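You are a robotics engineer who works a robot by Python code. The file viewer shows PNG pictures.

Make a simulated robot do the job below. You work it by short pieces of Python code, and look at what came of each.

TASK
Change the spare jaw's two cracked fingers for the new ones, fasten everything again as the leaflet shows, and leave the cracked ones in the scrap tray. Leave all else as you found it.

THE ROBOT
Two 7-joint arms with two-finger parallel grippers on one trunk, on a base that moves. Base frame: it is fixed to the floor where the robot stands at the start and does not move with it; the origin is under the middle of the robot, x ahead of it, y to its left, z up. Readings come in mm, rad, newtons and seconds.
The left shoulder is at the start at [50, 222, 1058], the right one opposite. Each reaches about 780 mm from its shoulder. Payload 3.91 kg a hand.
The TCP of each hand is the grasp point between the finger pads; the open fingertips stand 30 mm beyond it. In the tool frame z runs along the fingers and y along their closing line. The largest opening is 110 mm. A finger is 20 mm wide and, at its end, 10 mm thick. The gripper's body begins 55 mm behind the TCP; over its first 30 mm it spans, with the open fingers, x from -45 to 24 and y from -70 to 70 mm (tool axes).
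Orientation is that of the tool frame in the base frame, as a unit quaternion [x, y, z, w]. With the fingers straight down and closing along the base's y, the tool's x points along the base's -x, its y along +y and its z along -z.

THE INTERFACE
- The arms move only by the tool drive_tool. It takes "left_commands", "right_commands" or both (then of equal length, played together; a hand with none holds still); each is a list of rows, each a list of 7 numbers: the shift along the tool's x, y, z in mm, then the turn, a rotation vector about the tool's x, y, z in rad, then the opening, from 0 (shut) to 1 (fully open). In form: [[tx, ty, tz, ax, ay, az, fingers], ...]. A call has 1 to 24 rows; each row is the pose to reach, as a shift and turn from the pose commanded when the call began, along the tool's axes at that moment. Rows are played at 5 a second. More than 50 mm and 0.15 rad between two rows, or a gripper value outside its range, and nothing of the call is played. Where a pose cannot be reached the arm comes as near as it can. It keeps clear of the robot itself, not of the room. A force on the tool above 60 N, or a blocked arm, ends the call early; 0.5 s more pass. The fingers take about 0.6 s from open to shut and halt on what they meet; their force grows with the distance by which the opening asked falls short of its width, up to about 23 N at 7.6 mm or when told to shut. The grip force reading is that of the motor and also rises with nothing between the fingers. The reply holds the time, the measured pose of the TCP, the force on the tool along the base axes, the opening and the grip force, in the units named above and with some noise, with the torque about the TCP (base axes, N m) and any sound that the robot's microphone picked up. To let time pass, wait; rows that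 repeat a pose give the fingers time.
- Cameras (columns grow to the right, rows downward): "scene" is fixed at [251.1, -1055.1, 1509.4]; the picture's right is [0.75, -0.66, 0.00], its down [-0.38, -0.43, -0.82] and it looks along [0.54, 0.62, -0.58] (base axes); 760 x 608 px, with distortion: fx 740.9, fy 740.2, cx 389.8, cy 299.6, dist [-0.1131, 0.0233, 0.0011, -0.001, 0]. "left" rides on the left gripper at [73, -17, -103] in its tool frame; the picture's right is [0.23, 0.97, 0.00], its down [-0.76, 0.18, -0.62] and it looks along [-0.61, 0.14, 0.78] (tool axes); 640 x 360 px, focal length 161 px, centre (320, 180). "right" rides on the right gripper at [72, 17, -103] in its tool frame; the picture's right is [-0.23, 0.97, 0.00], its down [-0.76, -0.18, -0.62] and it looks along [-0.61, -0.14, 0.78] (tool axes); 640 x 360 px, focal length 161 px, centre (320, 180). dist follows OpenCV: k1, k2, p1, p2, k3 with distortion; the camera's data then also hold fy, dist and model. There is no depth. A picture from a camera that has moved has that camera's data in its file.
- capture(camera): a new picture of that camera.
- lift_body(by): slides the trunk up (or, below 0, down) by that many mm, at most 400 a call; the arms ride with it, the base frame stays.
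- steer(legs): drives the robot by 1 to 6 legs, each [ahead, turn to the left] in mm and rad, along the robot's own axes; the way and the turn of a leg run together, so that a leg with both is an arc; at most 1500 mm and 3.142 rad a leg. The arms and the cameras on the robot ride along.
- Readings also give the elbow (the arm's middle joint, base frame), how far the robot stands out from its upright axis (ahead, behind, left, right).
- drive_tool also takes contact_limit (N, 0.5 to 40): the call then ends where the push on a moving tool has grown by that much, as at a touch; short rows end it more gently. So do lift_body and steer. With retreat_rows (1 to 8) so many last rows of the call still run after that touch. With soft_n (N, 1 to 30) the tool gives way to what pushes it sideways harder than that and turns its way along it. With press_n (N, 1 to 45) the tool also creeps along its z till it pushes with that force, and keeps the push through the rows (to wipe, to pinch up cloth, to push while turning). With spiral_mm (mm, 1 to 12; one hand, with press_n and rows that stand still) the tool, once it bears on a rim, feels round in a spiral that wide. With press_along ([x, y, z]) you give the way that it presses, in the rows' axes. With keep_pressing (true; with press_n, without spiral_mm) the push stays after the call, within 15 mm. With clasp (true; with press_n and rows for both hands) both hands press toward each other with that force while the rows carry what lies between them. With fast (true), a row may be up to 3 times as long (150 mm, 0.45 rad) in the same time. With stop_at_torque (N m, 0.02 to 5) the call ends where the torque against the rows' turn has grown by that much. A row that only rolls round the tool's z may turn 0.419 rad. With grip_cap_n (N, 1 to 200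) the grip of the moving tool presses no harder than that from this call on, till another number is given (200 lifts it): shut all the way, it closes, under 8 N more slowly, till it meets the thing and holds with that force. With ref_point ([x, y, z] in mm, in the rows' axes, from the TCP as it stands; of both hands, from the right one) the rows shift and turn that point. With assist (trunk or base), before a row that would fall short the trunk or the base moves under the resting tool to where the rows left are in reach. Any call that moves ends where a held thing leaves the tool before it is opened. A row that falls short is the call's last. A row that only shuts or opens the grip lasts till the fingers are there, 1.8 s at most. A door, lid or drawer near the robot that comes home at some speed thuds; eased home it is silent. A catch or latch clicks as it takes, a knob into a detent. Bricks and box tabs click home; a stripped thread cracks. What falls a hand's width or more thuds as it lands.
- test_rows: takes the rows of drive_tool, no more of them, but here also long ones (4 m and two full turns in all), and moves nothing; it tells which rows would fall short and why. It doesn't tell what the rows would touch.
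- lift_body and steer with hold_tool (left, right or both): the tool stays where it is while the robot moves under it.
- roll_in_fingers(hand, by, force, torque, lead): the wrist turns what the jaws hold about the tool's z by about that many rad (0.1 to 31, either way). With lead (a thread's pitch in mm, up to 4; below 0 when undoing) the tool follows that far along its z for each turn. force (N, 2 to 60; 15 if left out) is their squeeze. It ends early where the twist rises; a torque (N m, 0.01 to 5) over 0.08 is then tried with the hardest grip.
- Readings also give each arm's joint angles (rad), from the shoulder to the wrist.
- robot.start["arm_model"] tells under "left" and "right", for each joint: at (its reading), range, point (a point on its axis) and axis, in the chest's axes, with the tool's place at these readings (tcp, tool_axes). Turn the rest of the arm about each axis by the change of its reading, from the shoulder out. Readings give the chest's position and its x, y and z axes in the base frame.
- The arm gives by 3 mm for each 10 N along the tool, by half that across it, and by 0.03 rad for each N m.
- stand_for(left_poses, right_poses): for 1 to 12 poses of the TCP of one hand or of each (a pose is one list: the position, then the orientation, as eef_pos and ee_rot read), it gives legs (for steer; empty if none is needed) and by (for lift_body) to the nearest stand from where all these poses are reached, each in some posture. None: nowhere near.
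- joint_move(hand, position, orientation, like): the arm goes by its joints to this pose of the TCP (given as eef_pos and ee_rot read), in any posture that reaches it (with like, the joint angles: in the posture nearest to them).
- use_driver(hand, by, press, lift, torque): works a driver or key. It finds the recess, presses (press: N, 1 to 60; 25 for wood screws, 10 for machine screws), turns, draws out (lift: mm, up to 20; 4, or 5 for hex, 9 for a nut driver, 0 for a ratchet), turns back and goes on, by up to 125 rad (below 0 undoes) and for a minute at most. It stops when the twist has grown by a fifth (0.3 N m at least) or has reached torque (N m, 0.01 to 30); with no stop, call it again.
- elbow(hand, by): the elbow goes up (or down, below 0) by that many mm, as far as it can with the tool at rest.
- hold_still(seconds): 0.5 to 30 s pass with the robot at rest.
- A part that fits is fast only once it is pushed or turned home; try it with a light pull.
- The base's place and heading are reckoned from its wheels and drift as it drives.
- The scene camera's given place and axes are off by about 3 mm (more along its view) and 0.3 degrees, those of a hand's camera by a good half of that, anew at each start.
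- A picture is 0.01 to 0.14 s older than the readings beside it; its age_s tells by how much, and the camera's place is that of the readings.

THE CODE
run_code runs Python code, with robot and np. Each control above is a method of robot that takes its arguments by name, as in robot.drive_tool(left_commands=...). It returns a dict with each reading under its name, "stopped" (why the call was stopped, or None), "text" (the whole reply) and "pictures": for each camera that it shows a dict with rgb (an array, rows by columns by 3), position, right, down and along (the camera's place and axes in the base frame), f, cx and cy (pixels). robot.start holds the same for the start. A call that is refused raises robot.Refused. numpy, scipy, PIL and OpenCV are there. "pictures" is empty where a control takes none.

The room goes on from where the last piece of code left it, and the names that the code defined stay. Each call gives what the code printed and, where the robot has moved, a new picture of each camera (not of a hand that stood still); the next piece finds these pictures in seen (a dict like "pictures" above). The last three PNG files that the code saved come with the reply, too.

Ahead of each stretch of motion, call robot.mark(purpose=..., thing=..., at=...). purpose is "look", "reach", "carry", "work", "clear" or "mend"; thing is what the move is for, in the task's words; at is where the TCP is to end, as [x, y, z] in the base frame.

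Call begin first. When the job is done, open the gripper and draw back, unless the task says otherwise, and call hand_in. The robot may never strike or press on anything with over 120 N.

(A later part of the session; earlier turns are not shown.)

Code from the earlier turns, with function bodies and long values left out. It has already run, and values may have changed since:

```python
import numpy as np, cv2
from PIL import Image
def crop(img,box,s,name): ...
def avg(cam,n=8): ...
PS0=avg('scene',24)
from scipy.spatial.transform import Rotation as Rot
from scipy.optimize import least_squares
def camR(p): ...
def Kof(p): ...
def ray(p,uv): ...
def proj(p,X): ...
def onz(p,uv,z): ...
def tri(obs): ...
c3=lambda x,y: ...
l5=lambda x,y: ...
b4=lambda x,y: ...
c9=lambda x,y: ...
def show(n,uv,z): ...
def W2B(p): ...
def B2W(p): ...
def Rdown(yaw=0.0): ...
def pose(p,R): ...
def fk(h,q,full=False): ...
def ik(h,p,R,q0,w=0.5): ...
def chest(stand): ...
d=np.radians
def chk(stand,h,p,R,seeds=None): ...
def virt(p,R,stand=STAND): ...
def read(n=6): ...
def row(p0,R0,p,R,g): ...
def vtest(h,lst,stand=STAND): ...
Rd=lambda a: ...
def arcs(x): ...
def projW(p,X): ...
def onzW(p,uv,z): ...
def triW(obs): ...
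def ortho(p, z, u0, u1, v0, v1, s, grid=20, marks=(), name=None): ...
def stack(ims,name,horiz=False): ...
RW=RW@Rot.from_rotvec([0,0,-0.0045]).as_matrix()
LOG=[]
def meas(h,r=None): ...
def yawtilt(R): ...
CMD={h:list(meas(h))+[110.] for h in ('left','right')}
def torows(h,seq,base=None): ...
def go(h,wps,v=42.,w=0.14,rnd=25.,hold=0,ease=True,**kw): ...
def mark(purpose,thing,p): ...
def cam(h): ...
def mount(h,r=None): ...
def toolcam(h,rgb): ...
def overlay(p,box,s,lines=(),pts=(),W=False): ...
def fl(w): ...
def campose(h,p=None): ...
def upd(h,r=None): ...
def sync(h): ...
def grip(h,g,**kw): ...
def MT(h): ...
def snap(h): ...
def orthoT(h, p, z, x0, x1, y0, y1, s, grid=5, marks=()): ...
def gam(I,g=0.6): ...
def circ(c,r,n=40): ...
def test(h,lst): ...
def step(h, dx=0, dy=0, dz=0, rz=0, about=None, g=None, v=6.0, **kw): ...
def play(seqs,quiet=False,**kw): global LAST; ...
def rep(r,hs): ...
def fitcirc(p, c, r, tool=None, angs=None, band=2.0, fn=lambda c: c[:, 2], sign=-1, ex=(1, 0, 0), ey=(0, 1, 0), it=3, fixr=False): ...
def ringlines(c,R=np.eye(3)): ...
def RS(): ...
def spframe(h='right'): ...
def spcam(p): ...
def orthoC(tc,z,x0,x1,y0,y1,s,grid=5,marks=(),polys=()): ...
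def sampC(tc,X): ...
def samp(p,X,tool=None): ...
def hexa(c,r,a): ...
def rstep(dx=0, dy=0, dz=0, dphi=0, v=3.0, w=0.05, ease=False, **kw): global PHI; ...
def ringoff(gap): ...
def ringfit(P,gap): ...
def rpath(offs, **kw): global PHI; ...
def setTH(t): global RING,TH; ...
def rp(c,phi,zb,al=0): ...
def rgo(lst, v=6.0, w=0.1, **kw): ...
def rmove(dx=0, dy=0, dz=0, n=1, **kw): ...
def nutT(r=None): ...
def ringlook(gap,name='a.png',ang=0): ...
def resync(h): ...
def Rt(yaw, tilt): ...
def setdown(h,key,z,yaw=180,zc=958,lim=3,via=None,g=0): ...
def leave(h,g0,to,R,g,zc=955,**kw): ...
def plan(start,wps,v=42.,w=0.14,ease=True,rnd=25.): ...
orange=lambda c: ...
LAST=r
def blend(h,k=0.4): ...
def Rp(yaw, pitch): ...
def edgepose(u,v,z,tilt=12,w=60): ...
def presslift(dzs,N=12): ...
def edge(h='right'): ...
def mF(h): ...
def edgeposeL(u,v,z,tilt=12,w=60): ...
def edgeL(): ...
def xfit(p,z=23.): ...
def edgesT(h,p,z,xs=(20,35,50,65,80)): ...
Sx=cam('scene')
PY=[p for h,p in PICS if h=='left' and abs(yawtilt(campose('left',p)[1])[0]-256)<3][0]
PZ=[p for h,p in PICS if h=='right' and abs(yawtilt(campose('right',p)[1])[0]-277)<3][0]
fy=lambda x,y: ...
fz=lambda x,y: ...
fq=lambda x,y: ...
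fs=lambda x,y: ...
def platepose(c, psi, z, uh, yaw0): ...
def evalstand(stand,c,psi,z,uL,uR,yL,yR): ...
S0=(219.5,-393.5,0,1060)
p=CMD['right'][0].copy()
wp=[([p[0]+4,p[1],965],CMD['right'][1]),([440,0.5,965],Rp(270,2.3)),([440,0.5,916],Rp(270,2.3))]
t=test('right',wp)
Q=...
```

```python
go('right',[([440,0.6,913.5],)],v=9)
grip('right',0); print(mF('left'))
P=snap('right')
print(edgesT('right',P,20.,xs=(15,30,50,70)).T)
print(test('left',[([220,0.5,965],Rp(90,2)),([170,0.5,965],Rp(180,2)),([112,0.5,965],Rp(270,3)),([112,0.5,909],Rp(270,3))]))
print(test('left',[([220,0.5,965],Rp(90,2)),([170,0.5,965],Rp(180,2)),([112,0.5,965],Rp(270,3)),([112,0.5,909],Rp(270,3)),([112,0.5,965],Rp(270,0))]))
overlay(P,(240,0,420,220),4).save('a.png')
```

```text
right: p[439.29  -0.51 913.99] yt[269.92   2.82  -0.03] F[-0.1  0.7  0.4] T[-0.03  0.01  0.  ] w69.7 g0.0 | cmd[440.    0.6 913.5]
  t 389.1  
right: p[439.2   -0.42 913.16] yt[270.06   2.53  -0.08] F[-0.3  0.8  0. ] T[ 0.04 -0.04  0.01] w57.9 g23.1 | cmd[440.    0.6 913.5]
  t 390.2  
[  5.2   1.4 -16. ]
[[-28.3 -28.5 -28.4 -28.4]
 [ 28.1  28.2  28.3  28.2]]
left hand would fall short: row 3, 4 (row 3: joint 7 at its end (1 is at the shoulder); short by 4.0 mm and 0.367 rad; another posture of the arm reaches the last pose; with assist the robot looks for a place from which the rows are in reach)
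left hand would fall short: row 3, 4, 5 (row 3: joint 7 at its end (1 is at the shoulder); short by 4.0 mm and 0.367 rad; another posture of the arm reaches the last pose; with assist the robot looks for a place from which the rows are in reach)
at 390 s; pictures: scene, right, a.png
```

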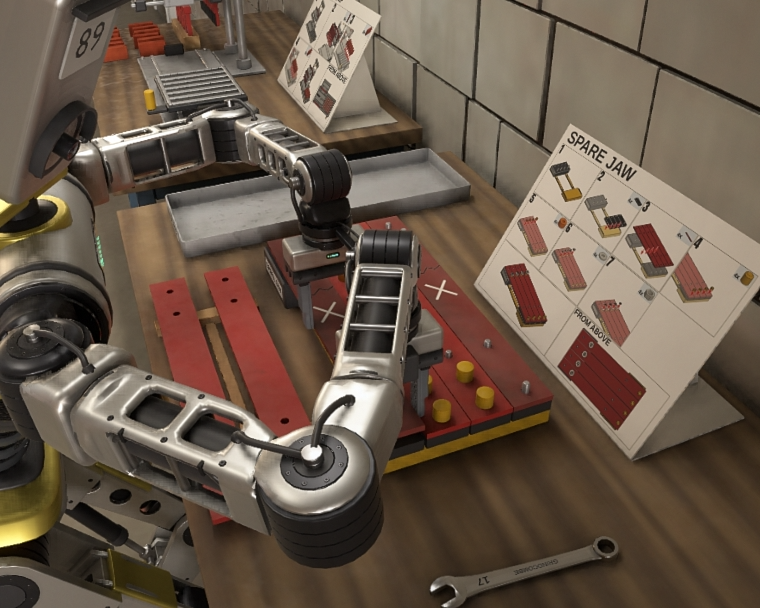

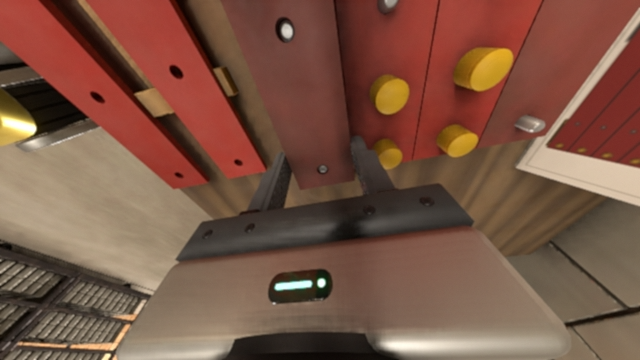

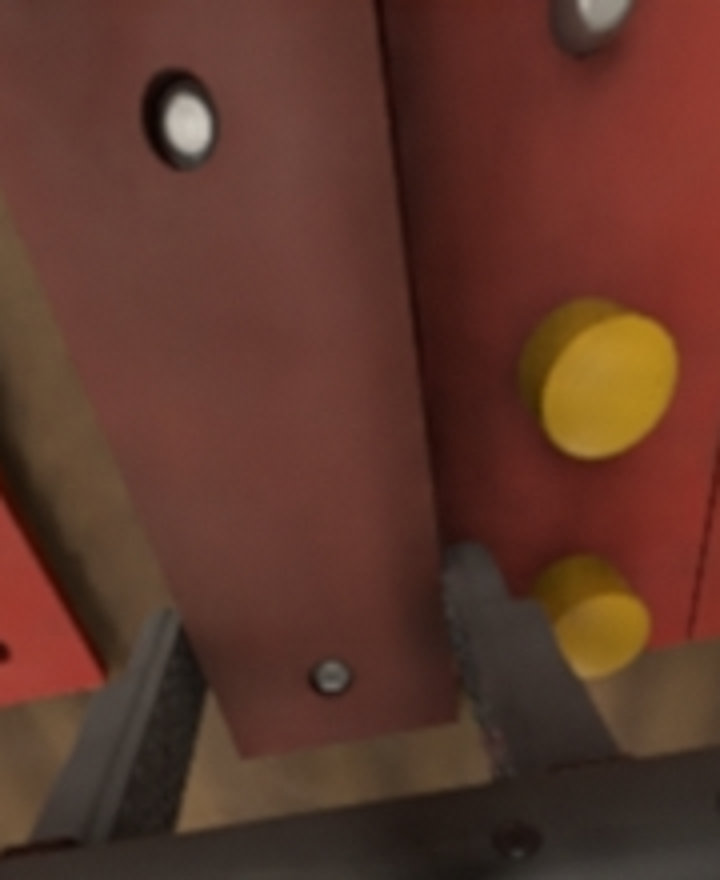

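```python
tc=toolcam('right',P['rgb'])
for z in (18,20,22,24):
    a,b=onz(tc,(240+180/4,120/4),z),onz(tc,(240+330/4,677/4),z); print(z,a,b,np.linalg.norm(a-b))
print(LAST['left_joint angles'],B2W(LAST['left_elbow']),LAST['right_joint angles'],B2W(LAST['right_elbow']))
print([l for l in LOG[-3]['text'].split('\n') if 'allow' in l],[l for l in LOG[-5]['text'].split('\n') if 'allow' in l])
def ikelb(stand,h,p,R,ez,q0):
    c,Rc=chest(stand); pc=Rc.T@(np.array(p,float)-c); Rr=Rc.T@R
    def f(q):
        T,Ax,pts=fk(h,q,True); return np.r_[T-pc,200*Rot.from_matrix(Ax@Rr.T).as_rotvec(),pts[3][2]+c[2]-ez]
    s=least_squares(f,q0); return s.x,np.linalg.norm(s.fun)
for ez in (1000,1050,1100,1150,1200,1230,1260):
    print(ez,*ikelb(S0,'left',[112,0,909],Rd(270),ez,[1.7,0.5,-1.6,1.9,-1.3,1.6,2.6]))
```

```text
18 [85.86  0.21 18.  ] [-10.01   0.05  18.  ] 95.87223924442024
20 [86.08 -0.07 20.  ] [-11.37  -0.22  20.  ] 97.45168305404826
22 [86.31 -0.34 22.  ] [-12.72  -0.5   22.  ] 99.03112686367626
24 [86.53 -0.62 24.  ] [-14.08  -0.78  24.  ] 100.61057067330427
[1.56, 0.286, -1.438, 1.742, -1.552, 1.667, -0.122] [ -68.8   -52.98 1061.5 ] [1.616, 0.958, -1.485, 2.025, -1.513, 1.709, -0.496] [ 671.81 -152.07 1077.1 ]
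["right joints allow a turn about the tool's z of: [3.491, -2.443]"] ["left joints allow a turn about the tool's z of: [2.793, -3.142]"]
1000 [ 1.31  0.56 -1.13  1.94 -1.68  1.93  2.88] 1.7200170901488048e-13
1050 [ 1.52  0.61 -1.37  1.94 -1.55  1.74  2.89] 5.7463096821579115e-12
1100 [ 1.73  0.63 -1.63  1.94 -1.43  1.56  2.88] 8.180277742488838e-13
1150 [ 1.95  0.59 -1.89  1.94 -1.31  1.37  2.84] 6.926482357066542e-13
1200 [ 2.16  0.51 -2.14  1.94 -1.15  1.18  2.77] 3.302909601428914e-13
1230 [ 2.28  0.43 -2.28  1.94 -1.04  1.06  2.7 ] 3.3201221883440017e-13
1260 [ 2.39  0.32 -2.44  1.94 -0.87  0.93  2.59] 3.148581466287608e-13
at 390 s; pictures: none, as the robot has not moved
```

```python
Sx=cam('scene')
# scene camera pose fitted to the work frame from known points of the first picture
known=[((250+68/4,190+208/4),(-32.7,-28.5,877.6)),((250+585/4,190+102/4),(-32.7,206.5,877.6)),((250+1215/4,190+820/4),(472.6,206.3,877.6)),((250+522/4,190+1035/4),(472.6,-28.7,877.6)),
 ((250+703/4,190+982/4),(472.6,29.6,877.6)),((250+882/4,190+923/4),(472.6,88.7,877.6)),((250+1052/4,190+869/4),(472.6,147.8,877.6)),((250+322/4,190+507/4),(206.4,0.4,877.6)),((250+765/4,190+399/4),(206.4,177.4,877.6))]
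def scfix(p,x):
    q=dict(p); R=Rot.from_rotvec(x[3:]/1000).as_matrix()@camR(p); q.update(position=p['position']+x[:3],right=R[:,0],down=R[:,1],along=R[:,2]); return q
s=least_squares(lambda x:np.r_[np.concatenate([(projW(scfix(PS0,x),X)-uv)/0.4 for uv,X in known]),x[:3]/5,x[3:]/7],np.zeros(6)); XS=s.x; print(XS,s.fun[:18].round(1))
def scene(): return scfix(cam('scene'),XS)
Sx=scene(); S00=scfix(PS0,XS)
def plines(z0,z1): return [[[-32.7,-28.6,z0],[472.6,-28.6,z1],[472.6,29.2,z1],[-32.7,29.2,z0],[-32.7,-28.6,z0]]]
stack([overlay(Sx,(255,225,345,335),8,plines(877.6,896),W=True),overlay(Sx,(345,400,445,480),9,plines(877.6,896),W=True)],'a.png',True)
```

```text
[ 0.01 -2.87  1.5   0.45  3.03 -4.49] [ 0.7  0.2  1.1 -0.  -0.8 -0.1 -0.2  0.5  1.2 -1.7  0.5  0.6  0.6  1.  -2.  -0.2 -0.9 -0.3]
at 390 s; pictures: a.png
```

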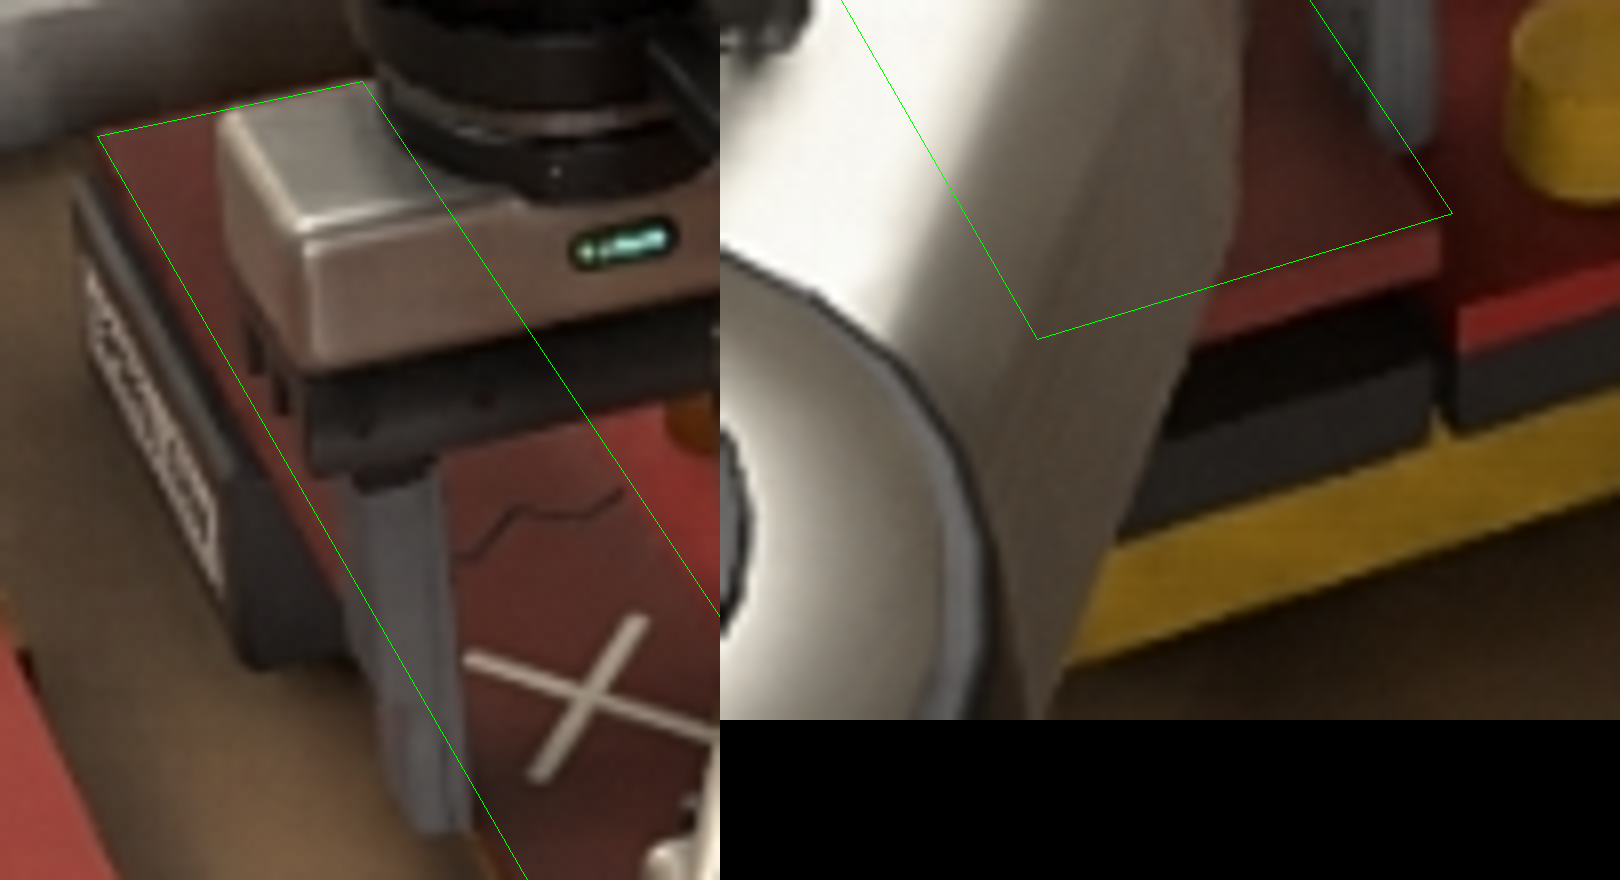

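```python
def ikq(stand,h,p,R,q7):
    c,Rc=chest(stand); pc=Rc.T@(np.array(p,float)-c); Rr=Rc.T@R
    # closed form for a level elbow, outward
    s=1 if h=='left' else -1; w=pc[:2]-np.array([50,s*222.2]); D=np.hypot(*w); a,b=298.,289.
    if D>a+b-1: return (-9,0,9)
    az=np.arctan2(w[1],w[0]); al=np.arccos((a*a+D*D-b*b)/(2*a*D)); q4=np.pi-np.arccos((a*a+b*b-D*D)/(2*a*b))
    up=az+s*al; fo=up-s*q4; tx=np.arctan2(Rr[1,0],Rr[0,0]); q=s*(tx-fo); q=(q-q7+np.pi)%(2*np.pi)-np.pi+q7
    return s*up,q4,q
print(ikq(S0,'left',[220,0,910],Rd(90),0),ikq(S0,'right',[440,0,913],Rd(270),0))
res=[]
for ub in range(-80,120,10):
  for vb in range(-400,-320,10):
    for th in range(-10,31,5):
        clear=-258-(vb+145*abs(np.sin(d(th)))+15); leg=(ub-170*np.cos(d(th))-225*np.sin(d(th)))-(-285)
        if clear<45 or leg<50: continue
        m=[]
        for c,psi in (((-186,112),-90),((-266,112),-86)):
            a=ikq((ub,vb,d(th),1060),'left',*platepose(c,psi,870,112,90),-2.5); b=ikq((ub,vb,d(th),1060),'right',*platepose(c,psi,870,440,270),1.5)
            m+=[a[0]+0.4,a[1]-0.35,a[2]+2.92,b[0]+0.4,2.5-b[1]]
        res.append((min(m),ub,vb,th,clear,leg,np.round(m,2)))
res.sort(key=lambda x:-x[0])
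for x in res[:6]: print(x)
```

```text
(np.float64(0.20819595976239258), np.float64(1.5983041500565975), np.float64(-0.1806881365006916)) (np.float64(0.9196506682923906), np.float64(1.8916995644714487), np.float64(-0.5987474306158385))
(np.float64(-0.009249537077815062), -20, -360, 10, np.float64(61.821014238295106), np.float64(58.511842012865316), array([ 0.34,  0.09,  0.11,  0.2 ,  0.91,  0.51,  0.14,  0.05, -0.01,  1.22]))
(np.float64(-0.018567215105301793), -40, -380, 5, np.float64(94.36241730158957), np.float64(56.03685920618017), array([ 0.37,  0.05,  0.12,  0.19,  0.93,  0.57,  0.14,  0.08, -0.02,  1.24]))
(np.float64(-0.01988785704899909), -20, -350, 10, np.float64(51.821014238295106), np.float64(58.511842012865316), array([ 0.4 ,  0.23,  0.18,  0.18,  0.89,  0.57,  0.26,  0.11, -0.02,  1.2 ]))
(np.float64(-0.02606320840543419), -40, -370, 5, np.float64(84.36241730158957), np.float64(56.03685920618017), array([ 0.44,  0.2 ,  0.2 ,  0.18,  0.91,  0.63,  0.27,  0.15, -0.03,  1.21]))
(np.float64(-0.033601269620312735), -60, -400, 0, np.float64(127.0), np.float64(55.0), array([ 0.4 , -0.  ,  0.12,  0.19,  0.97,  0.62,  0.14,  0.11, -0.03,  1.27]))
(np.float64(-0.034572416053576305), -40, -360, 5, np.float64(74.36241730158957), np.float64(56.03685920618017), array([ 0.49,  0.31,  0.26,  0.17,  0.89,  0.68,  0.37,  0.2 , -0.03,  1.19]))
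at 390 s; pictures: none, as the robot has not moved
```

```python
def rotabout(pose_,piv,rv,shift=(0,0,0)):
    Rr=Rot.from_rotvec(rv).as_matrix(); return piv+Rr@(pose_[0]-piv)+np.array(shift,float),Rr@pose_[1]
mark('reach','near cracked finger',[112,0.5,909.5])
sl=plan(CMD['left'],[(CMD['left'][0]+[1.2,0.3,-7.2],)],v=2.5,ease=False); sr=plan(CMD['right'],[(CMD['right'][0]+[0,0,4.5],)],v=1.6,ease=False)
play({'left':sl+[sl[-1]],'right':sr+[sr[-1]]*2}); print(mF('left'),mF('right'))
grip('left',68,quiet=True); print(mF('right'))
PIV=np.array([-32.7,0,870.5]); pr=rotabout(CMD['right'],PIV,[0,-d(2.4),0]); p=CMD['left'][0].copy()
sr=plan(CMD['right'],[(*pr,0)],v=3,ease=False)
sl=plan(CMD['left'],[([p[0],0.5,948],Rp(90,3),68),([110,0.5,948],Rp(90,4.3)),([110,0.5,927],)],v=24,rnd=12)
play({'left':sl+[sl[-1]],'right':sr}); print(mF('right'))
Q=snap('left'); Sx=scene()
stack([ortho(Q,889.5,20,200,-45,80,4.5,10),overlay(Sx,(345,380,445,480),7,plines(877.6,915.5),W=True)],'a.png',True)
```

```text
left: p[219.13   0.56 910.18] yt[89.79  1.97  0.06] F[0.5 2.4 0.1] T[ 0.03 -0.06 -0.16] w57.8 g23.0 | cmd[221.2   0.8 909.6]
right: p[438.89  -0.08 913.37] yt[269.92   2.36   0.1 ] F[-3.2 -0.  -9. ] T[ 0.13  0.09 -0.05] w57.9 g23.2 | cmd[440.    0.6 918. ]
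  t 391.3  
[ 1.3  0.8 -0.8] [-3.1  0.1 -8.3]
[-3.3  0.  -8.6]
left: p[110.72   0.17 927.75] yt[90.27  4.08 -0.26] F[-0.3  0.1 -0.4] T[-0.02 -0.02  0.02] w67.7 g0.0 | cmd[110.    0.5 927. ]
right: p[437.17  -0.26 937.66] yt[269.76   4.61   0.03] F[-1.6  0.7 -9.4] T[-0.15  0.   -0.04] w57.9 g22.7 | cmd[437.6    0.6  937.75]
  t 394.9  
[-1.6  0.7 -9.4]
at 395 s; pictures: scene, right, left, a.png
```

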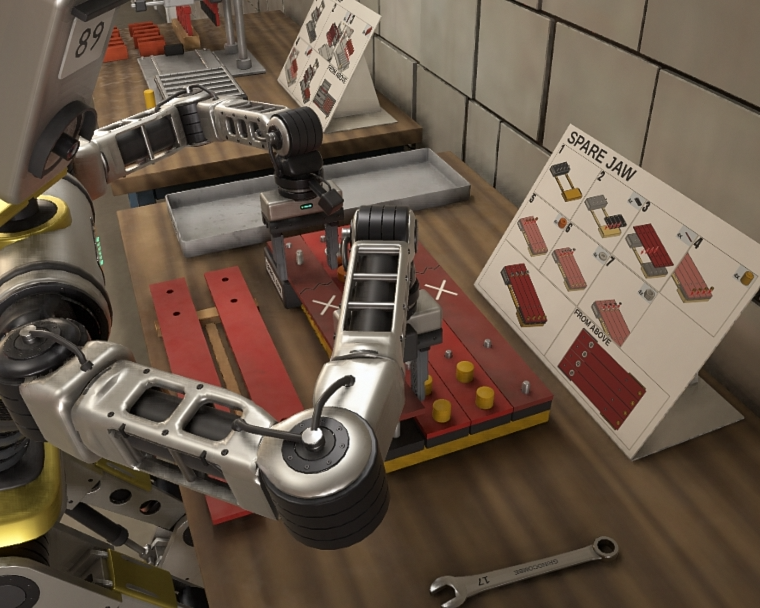

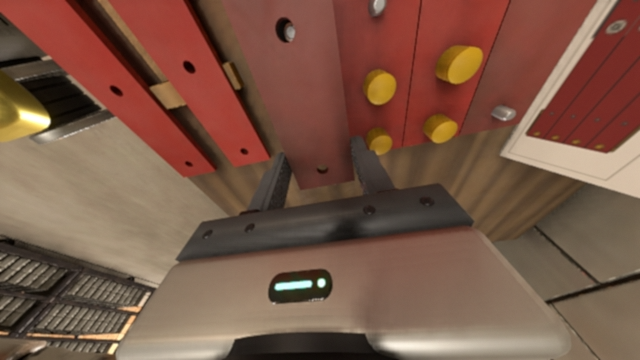

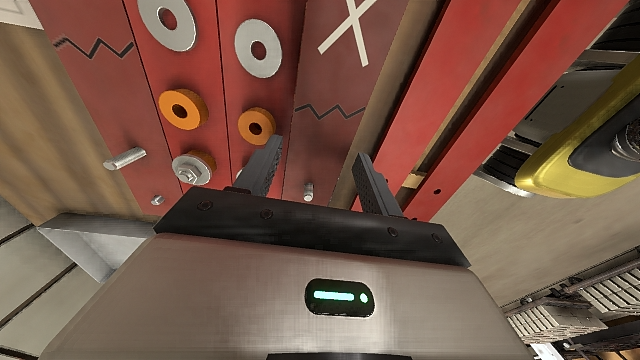

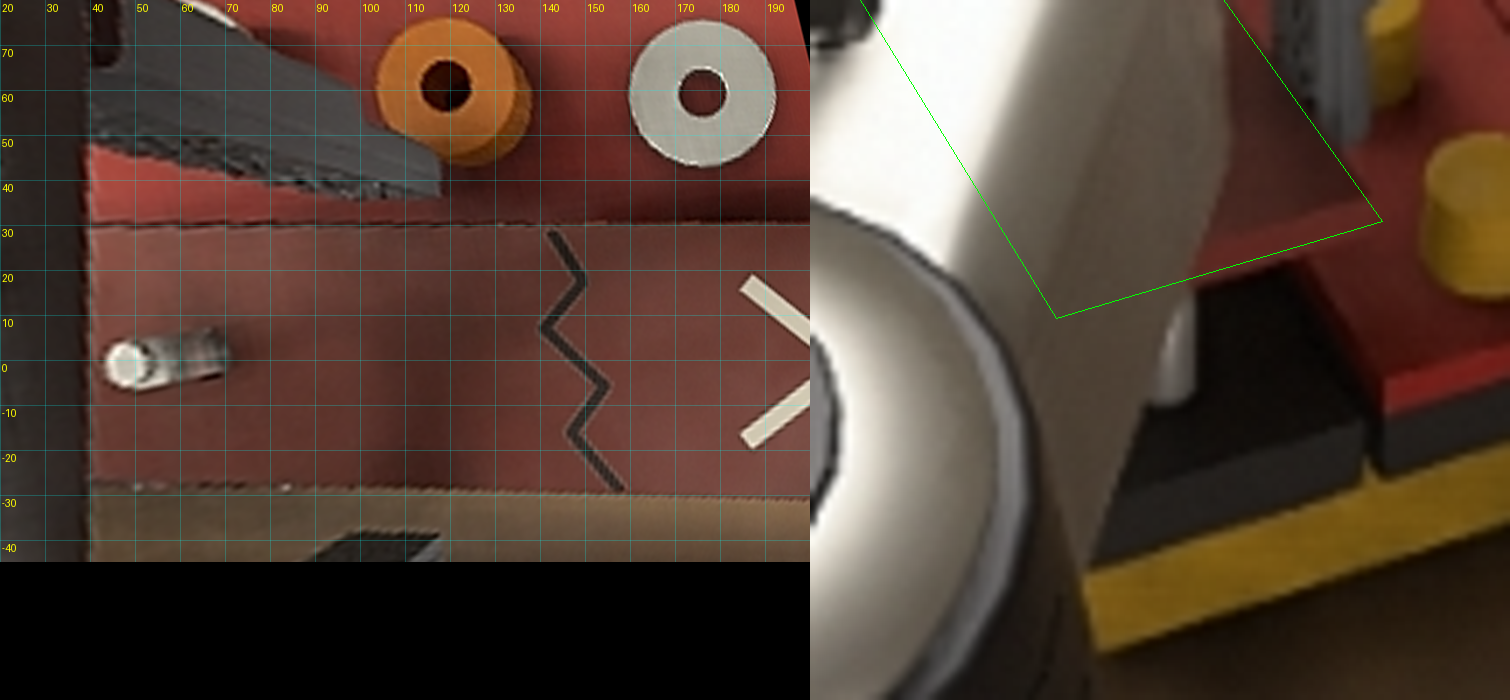

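```python
go('left',[([108,0.3,910],Rp(90,4.8),68)],v=7)
grip('left',0); print(mF('right'))
Q0=snap('left'); print(edgesT('left',Q0,20.,xs=(15,30,45,70)).T)
for h in CMD: resync(h)
mark('carry','near cracked finger',[108,0.3,965])
def both(poses,n,hold=0,**kw):
    # poses: function k in (0,1] -> {hand:(p,R)}
    seq={h:[] for h in CMD}
    for k in list(np.arange(1,n+1)/n)+[1.]*hold:
        q=poses(k)
        for h in seq: seq[h].append((q[h][0],q[h][1],CMD[h][2]))
    return play(seq,**kw)
A0={h:(CMD[h][0].copy(),CMD[h][1].copy()) for h in CMD}; PR=A0['right'][0]+A0['right'][1]@np.array([0,0,25.])
both(lambda k:{h:rotabout(A0[h],PR,[0,d(2.4)*k,0]) for h in A0},5,hold=2); print(mF('left'),mF('right'))
Q=snap('left'); print(edgesT('left',Q,20.,xs=(15,30,45,70)).T)
stack([overlay(Q0,(250,0,410,215),4),overlay(Q,(250,0,410,215),4)],'a.png',True)
```

```text
left: p[107.66  -0.49 910.99] yt[90.22  4.43 -0.51] F[-0.2 -0.1 -0.7] T[ 0.03 -0.03 -0.02] w67.7 g0.1 | cmd[108.    0.3 910. ]
  t 395.9  
left: p[107.51   0.51 910.3 ] yt[90.23  4.64 -0.02] F[-0.9  2.9  0.9] T[-0.05 -0.01 -0.09] w57.7 g22.4 | cmd[108.    0.3 910. ]
  t 396.9  
[-1.1 -0.3 -9.7]
[[-29.5 -29.3 -29.2 -28.7]
 [ 29.4  29.2  29.7  29.6]]
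left: p[107.57   0.47 918.11] yt[90.12  2.23 -0.21] F[  0.9   3.5 -13.1] T[ 0.2  -0.   -0.21] w57.7 g22.7 | cmd[107.68   0.51 924.16]
right: p[436.8    0.17 938.09] yt[269.83   2.79   0.2 ] F[-0.1 -0.6 -5.5] T[-0.08  0.08  0.02] w57.9 g22.7 | cmd[437.44  -0.48 938.19]
  t 398.4  
[  1.3   4.3 -13.6] [ 0.1 -0.7 -5.3]
[[-28.8 -28.9 -28.6 -28.8]
 [ 29.   29.2  29.8  29.6]]
at 398 s; pictures: scene, left, a.png
```

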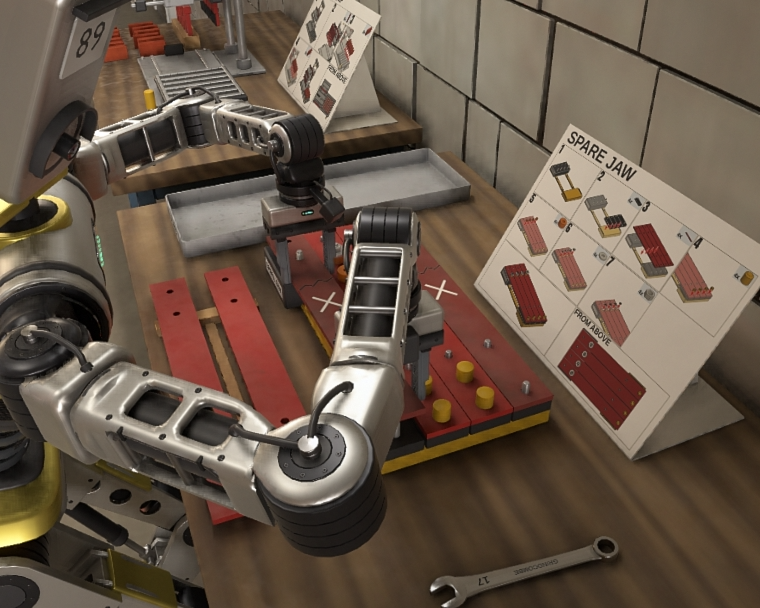

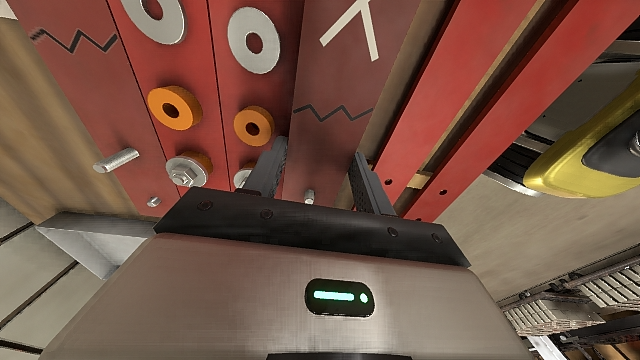

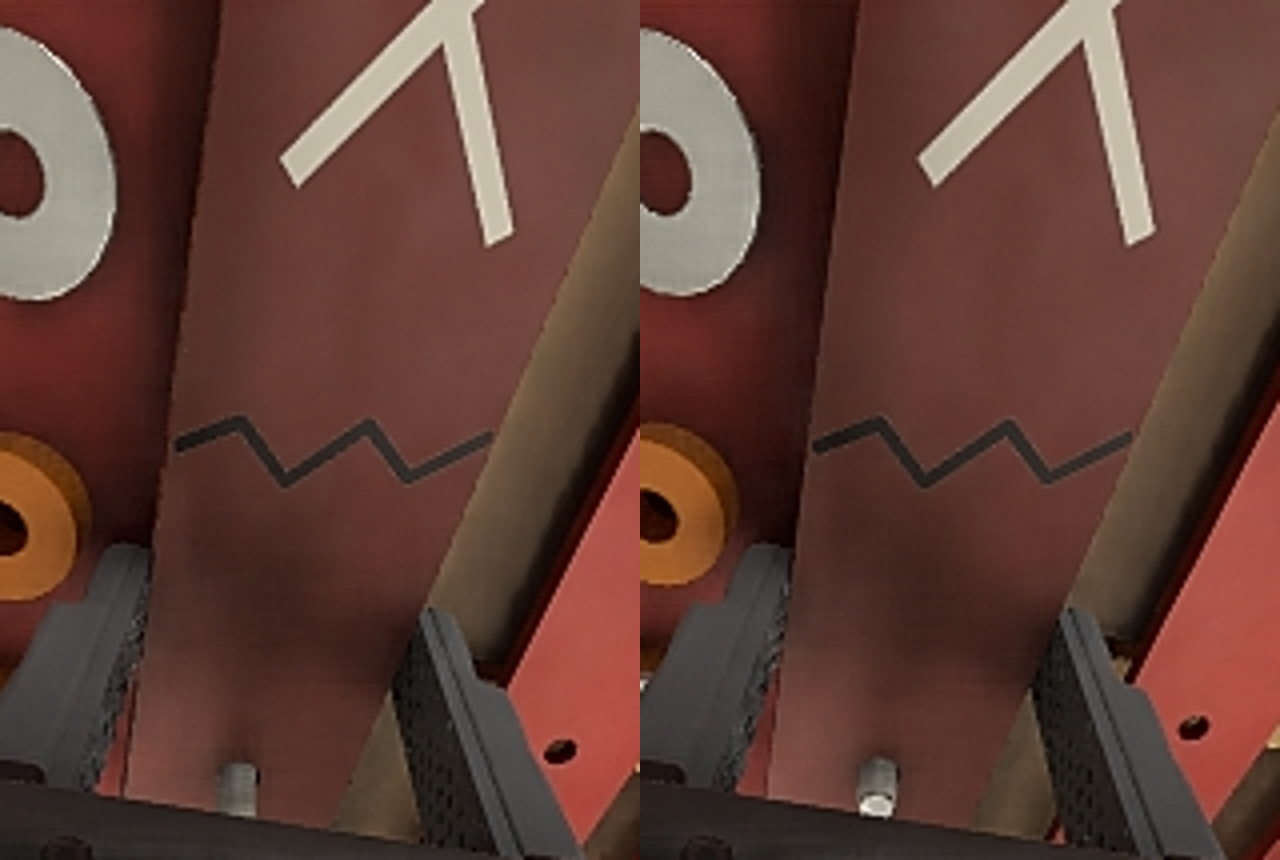

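```python
A0={h:(CMD[h][0].copy(),CMD[h][1].copy()) for h in CMD}; PR=A0['right'][0]+A0['right'][1]@np.array([0,0,25.])
both(lambda k:{h:rotabout(A0[h],PR,[0,d(2.3)*k,0],(0,0.9*min(1,3*k)*(h=='left'),3*k)) for h in A0},6,hold=2); print(mF('left'),mF('right'))
if mF('left')[2]>-15.5:
    A0={h:(CMD[h][0].copy(),CMD[h][1].copy()) for h in CMD}
    both(lambda k:{h:(A0[h][0]+[0,0,26*k],A0[h][1]) for h in A0},7,hold=2); print(mF('left'),mF('right'))
Q=snap('left'); print(edgesT('left',Q,20.,xs=(15,30,45,70)).T)
stack([overlay(Q0,(250,0,410,215),4),overlay(Q,(250,0,410,215),4)],'a.png',True)
```

```text
left: p[109.75   1.78 936.42] yt[89.98 -0.21 -0.24] F[  0.9   2.1 -14. ] T[ 0.1   0.05 -0.24] w57.7 g22.9 | cmd[108.38   1.41 940.43]
right: p[439.37  -0.84 941.13] yt[269.92   0.69   0.1 ] F[ 3.4  0.8 -5.6] T[-0.05  0.02  0.07] w57.9 g22.7 | cmd[438.45  -0.48 941.21]
  t 400.1  
[  0.6   2.  -14.8] [ 3.6  0.5 -5. ]
left: p[108.23   1.39 963.39] yt[90.02 -0.17 -0.23] F[ -1.2   0.1 -12.1] T[ 0.05  0.09 -0.25] w57.7 g22.8 | cmd[108.38   1.41 966.43]
right: p[438.55  -0.29 968.75] yt[269.91   0.81   0.13] F[ 1.5  1.4 -6. ] T[-0.08 -0.07  0.  ] w57.9 g22.9 | cmd[438.45  -0.48 967.21]
  t 402.2  
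[ -1.6  -0.8 -11.7] [ 1.5  0.5 -5.7]
[[-28.8 -28.6 -28.6 -34.5]
 [ 33.   29.   25.   29.5]]
at 402 s; pictures: scene, right, left, a.png
```

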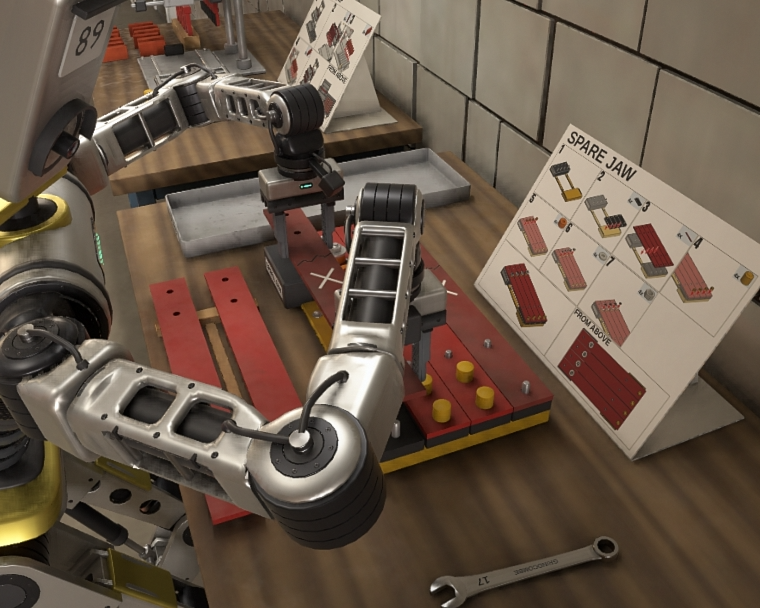

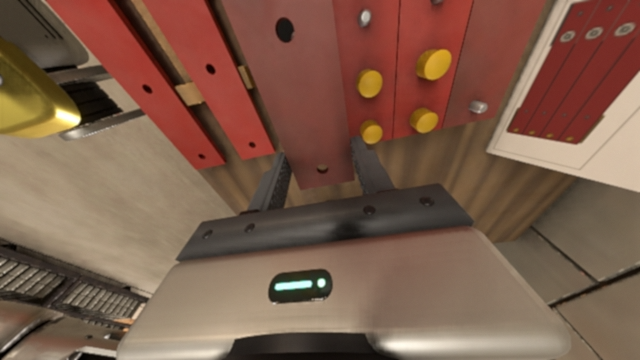

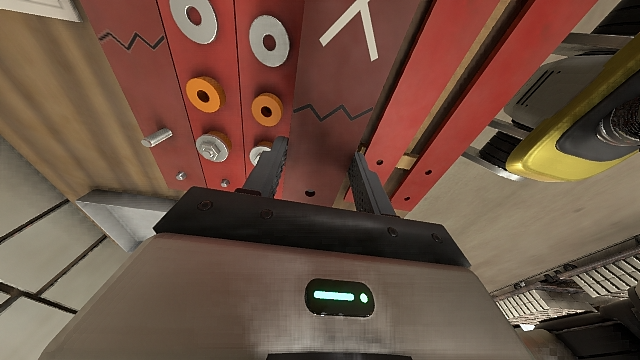

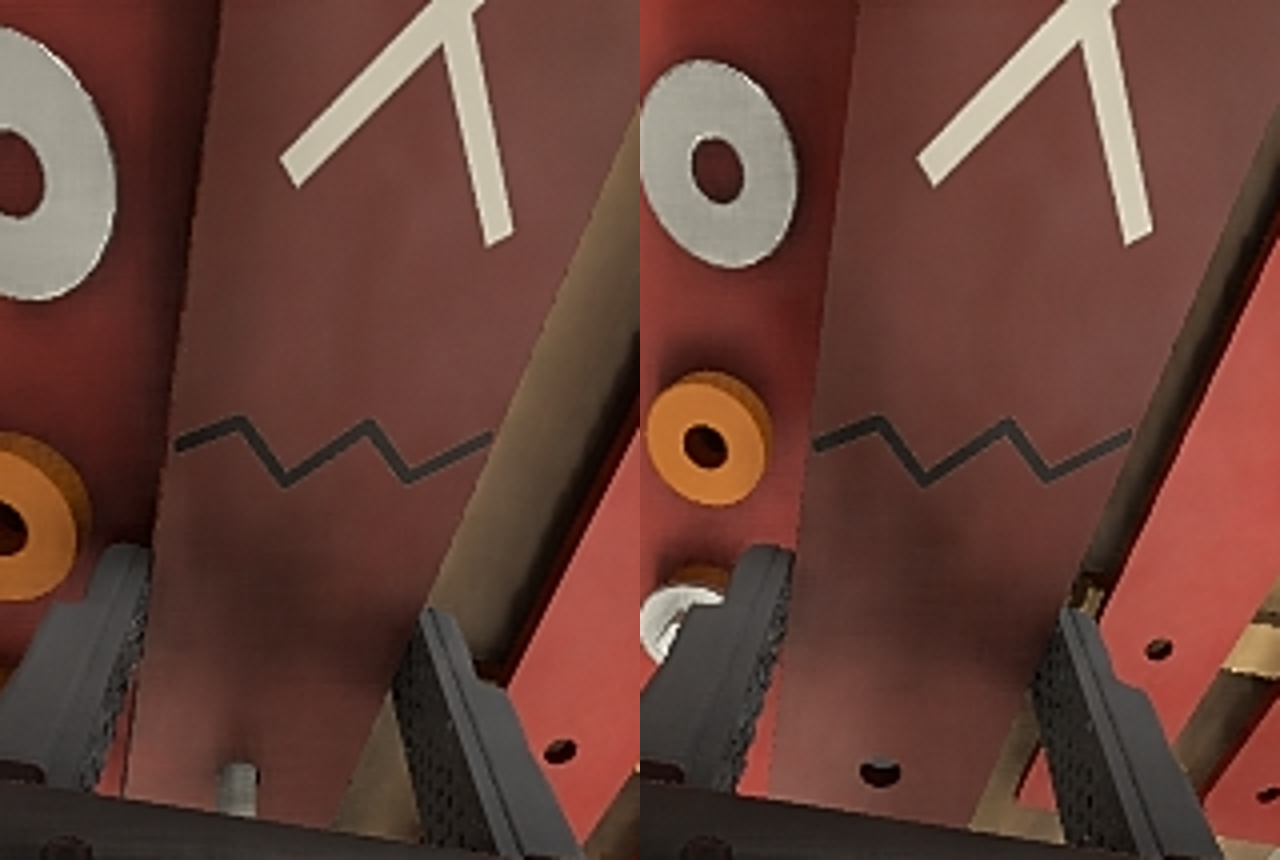

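```python
import inspect
ps=scene()
Image.fromarray(ps['rgb']).resize((1520,1216),Image.LANCZOS).save('sc.png')
```

```text
at 402 s; pictures: sc.png
```

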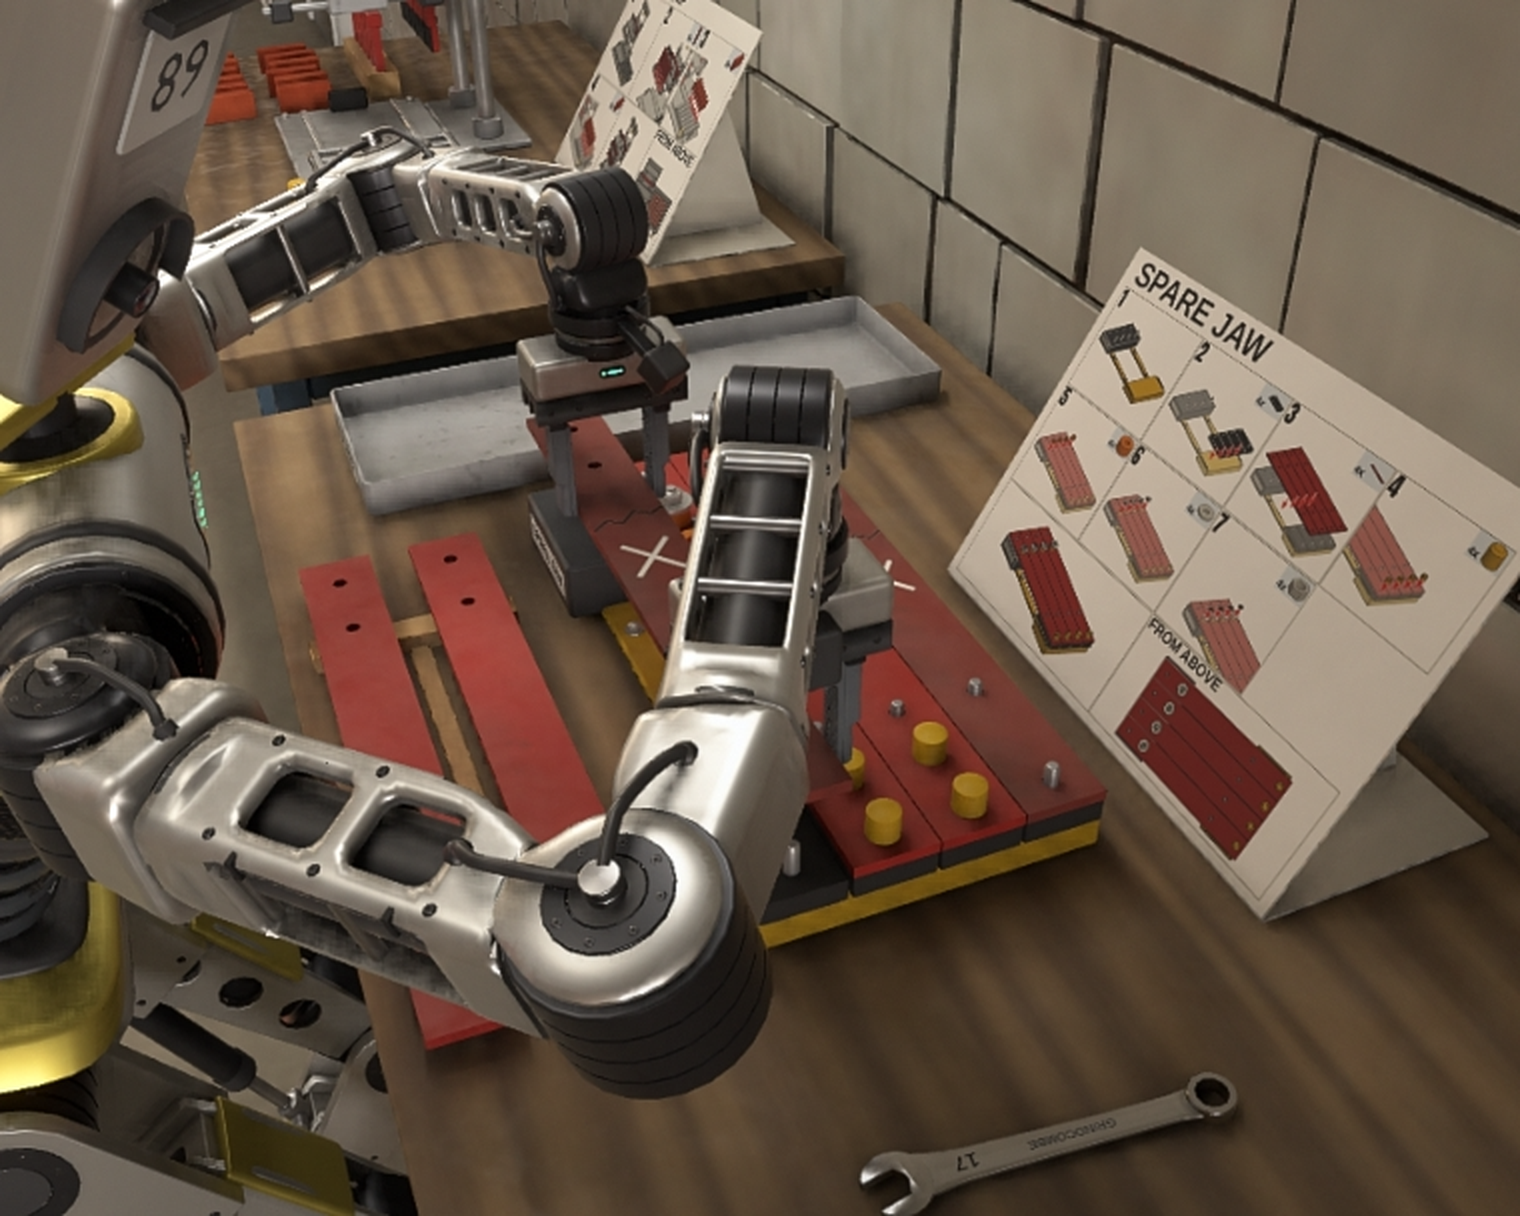

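```python
pl=cam('left'); pr=cam('right')
Image.fromarray(pl['rgb']).resize((1600,900),Image.LANCZOS).save('l.png')
Image.fromarray(pr['rgb']).resize((1600,900),Image.LANCZOS).save('r.png')
for px in [(225,365),(843,255),(235,422),(890,305),(295,188),(650,262),(790,243),(275,120),(528,145),(300,110)]:
    print(px,[onzW(ps,np.array(px)/2,z).round(0) for z in (820,860,900)])
```

```text
(225, 365) [array([-505., -252.,  820.]), array([-416., -251.,  860.]), array([-328., -251.,  900.])]
(843, 255) [array([-515.,  477.,  820.]), array([-425.,  435.,  860.]), array([-336.,  394.,  900.])]
(235, 422) [array([-367., -254.,  820.]), array([-286., -254.,  860.]), array([-205., -253.,  900.])]
(890, 305) [array([-359.,  465.,  820.]), array([-279.,  423.,  860.]), array([-199.,  382.,  900.])]
(295, 188) [array([-1044.,  -111.,   820.]), array([-924., -119.,  860.]), array([-804., -126.,  900.])]
(650, 262) [array([-586.,  254.,  820.]), array([-492.,  225.,  860.]), array([-399.,  196.,  900.])]
(790, 243) [array([-575.,  433.,  820.]), array([-483.,  394.,  860.]), array([-390.,  354.,  900.])]
(275, 120) [array([-1384.,  -100.,   820.]), array([-1244.,  -109.,   860.]), array([-1105.,  -117.,   900.])]
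(528, 145) [array([-1084.,   231.,   820.]), array([-962.,  204.,  860.]), array([-839.,  176.,  900.])]
(300, 110) [array([-1420.,   -57.,   820.]), array([-1278.,   -68.,   860.]), array([-1137.,   -79.,   900.])]
at 402 s; pictures: l.png, r.png
```

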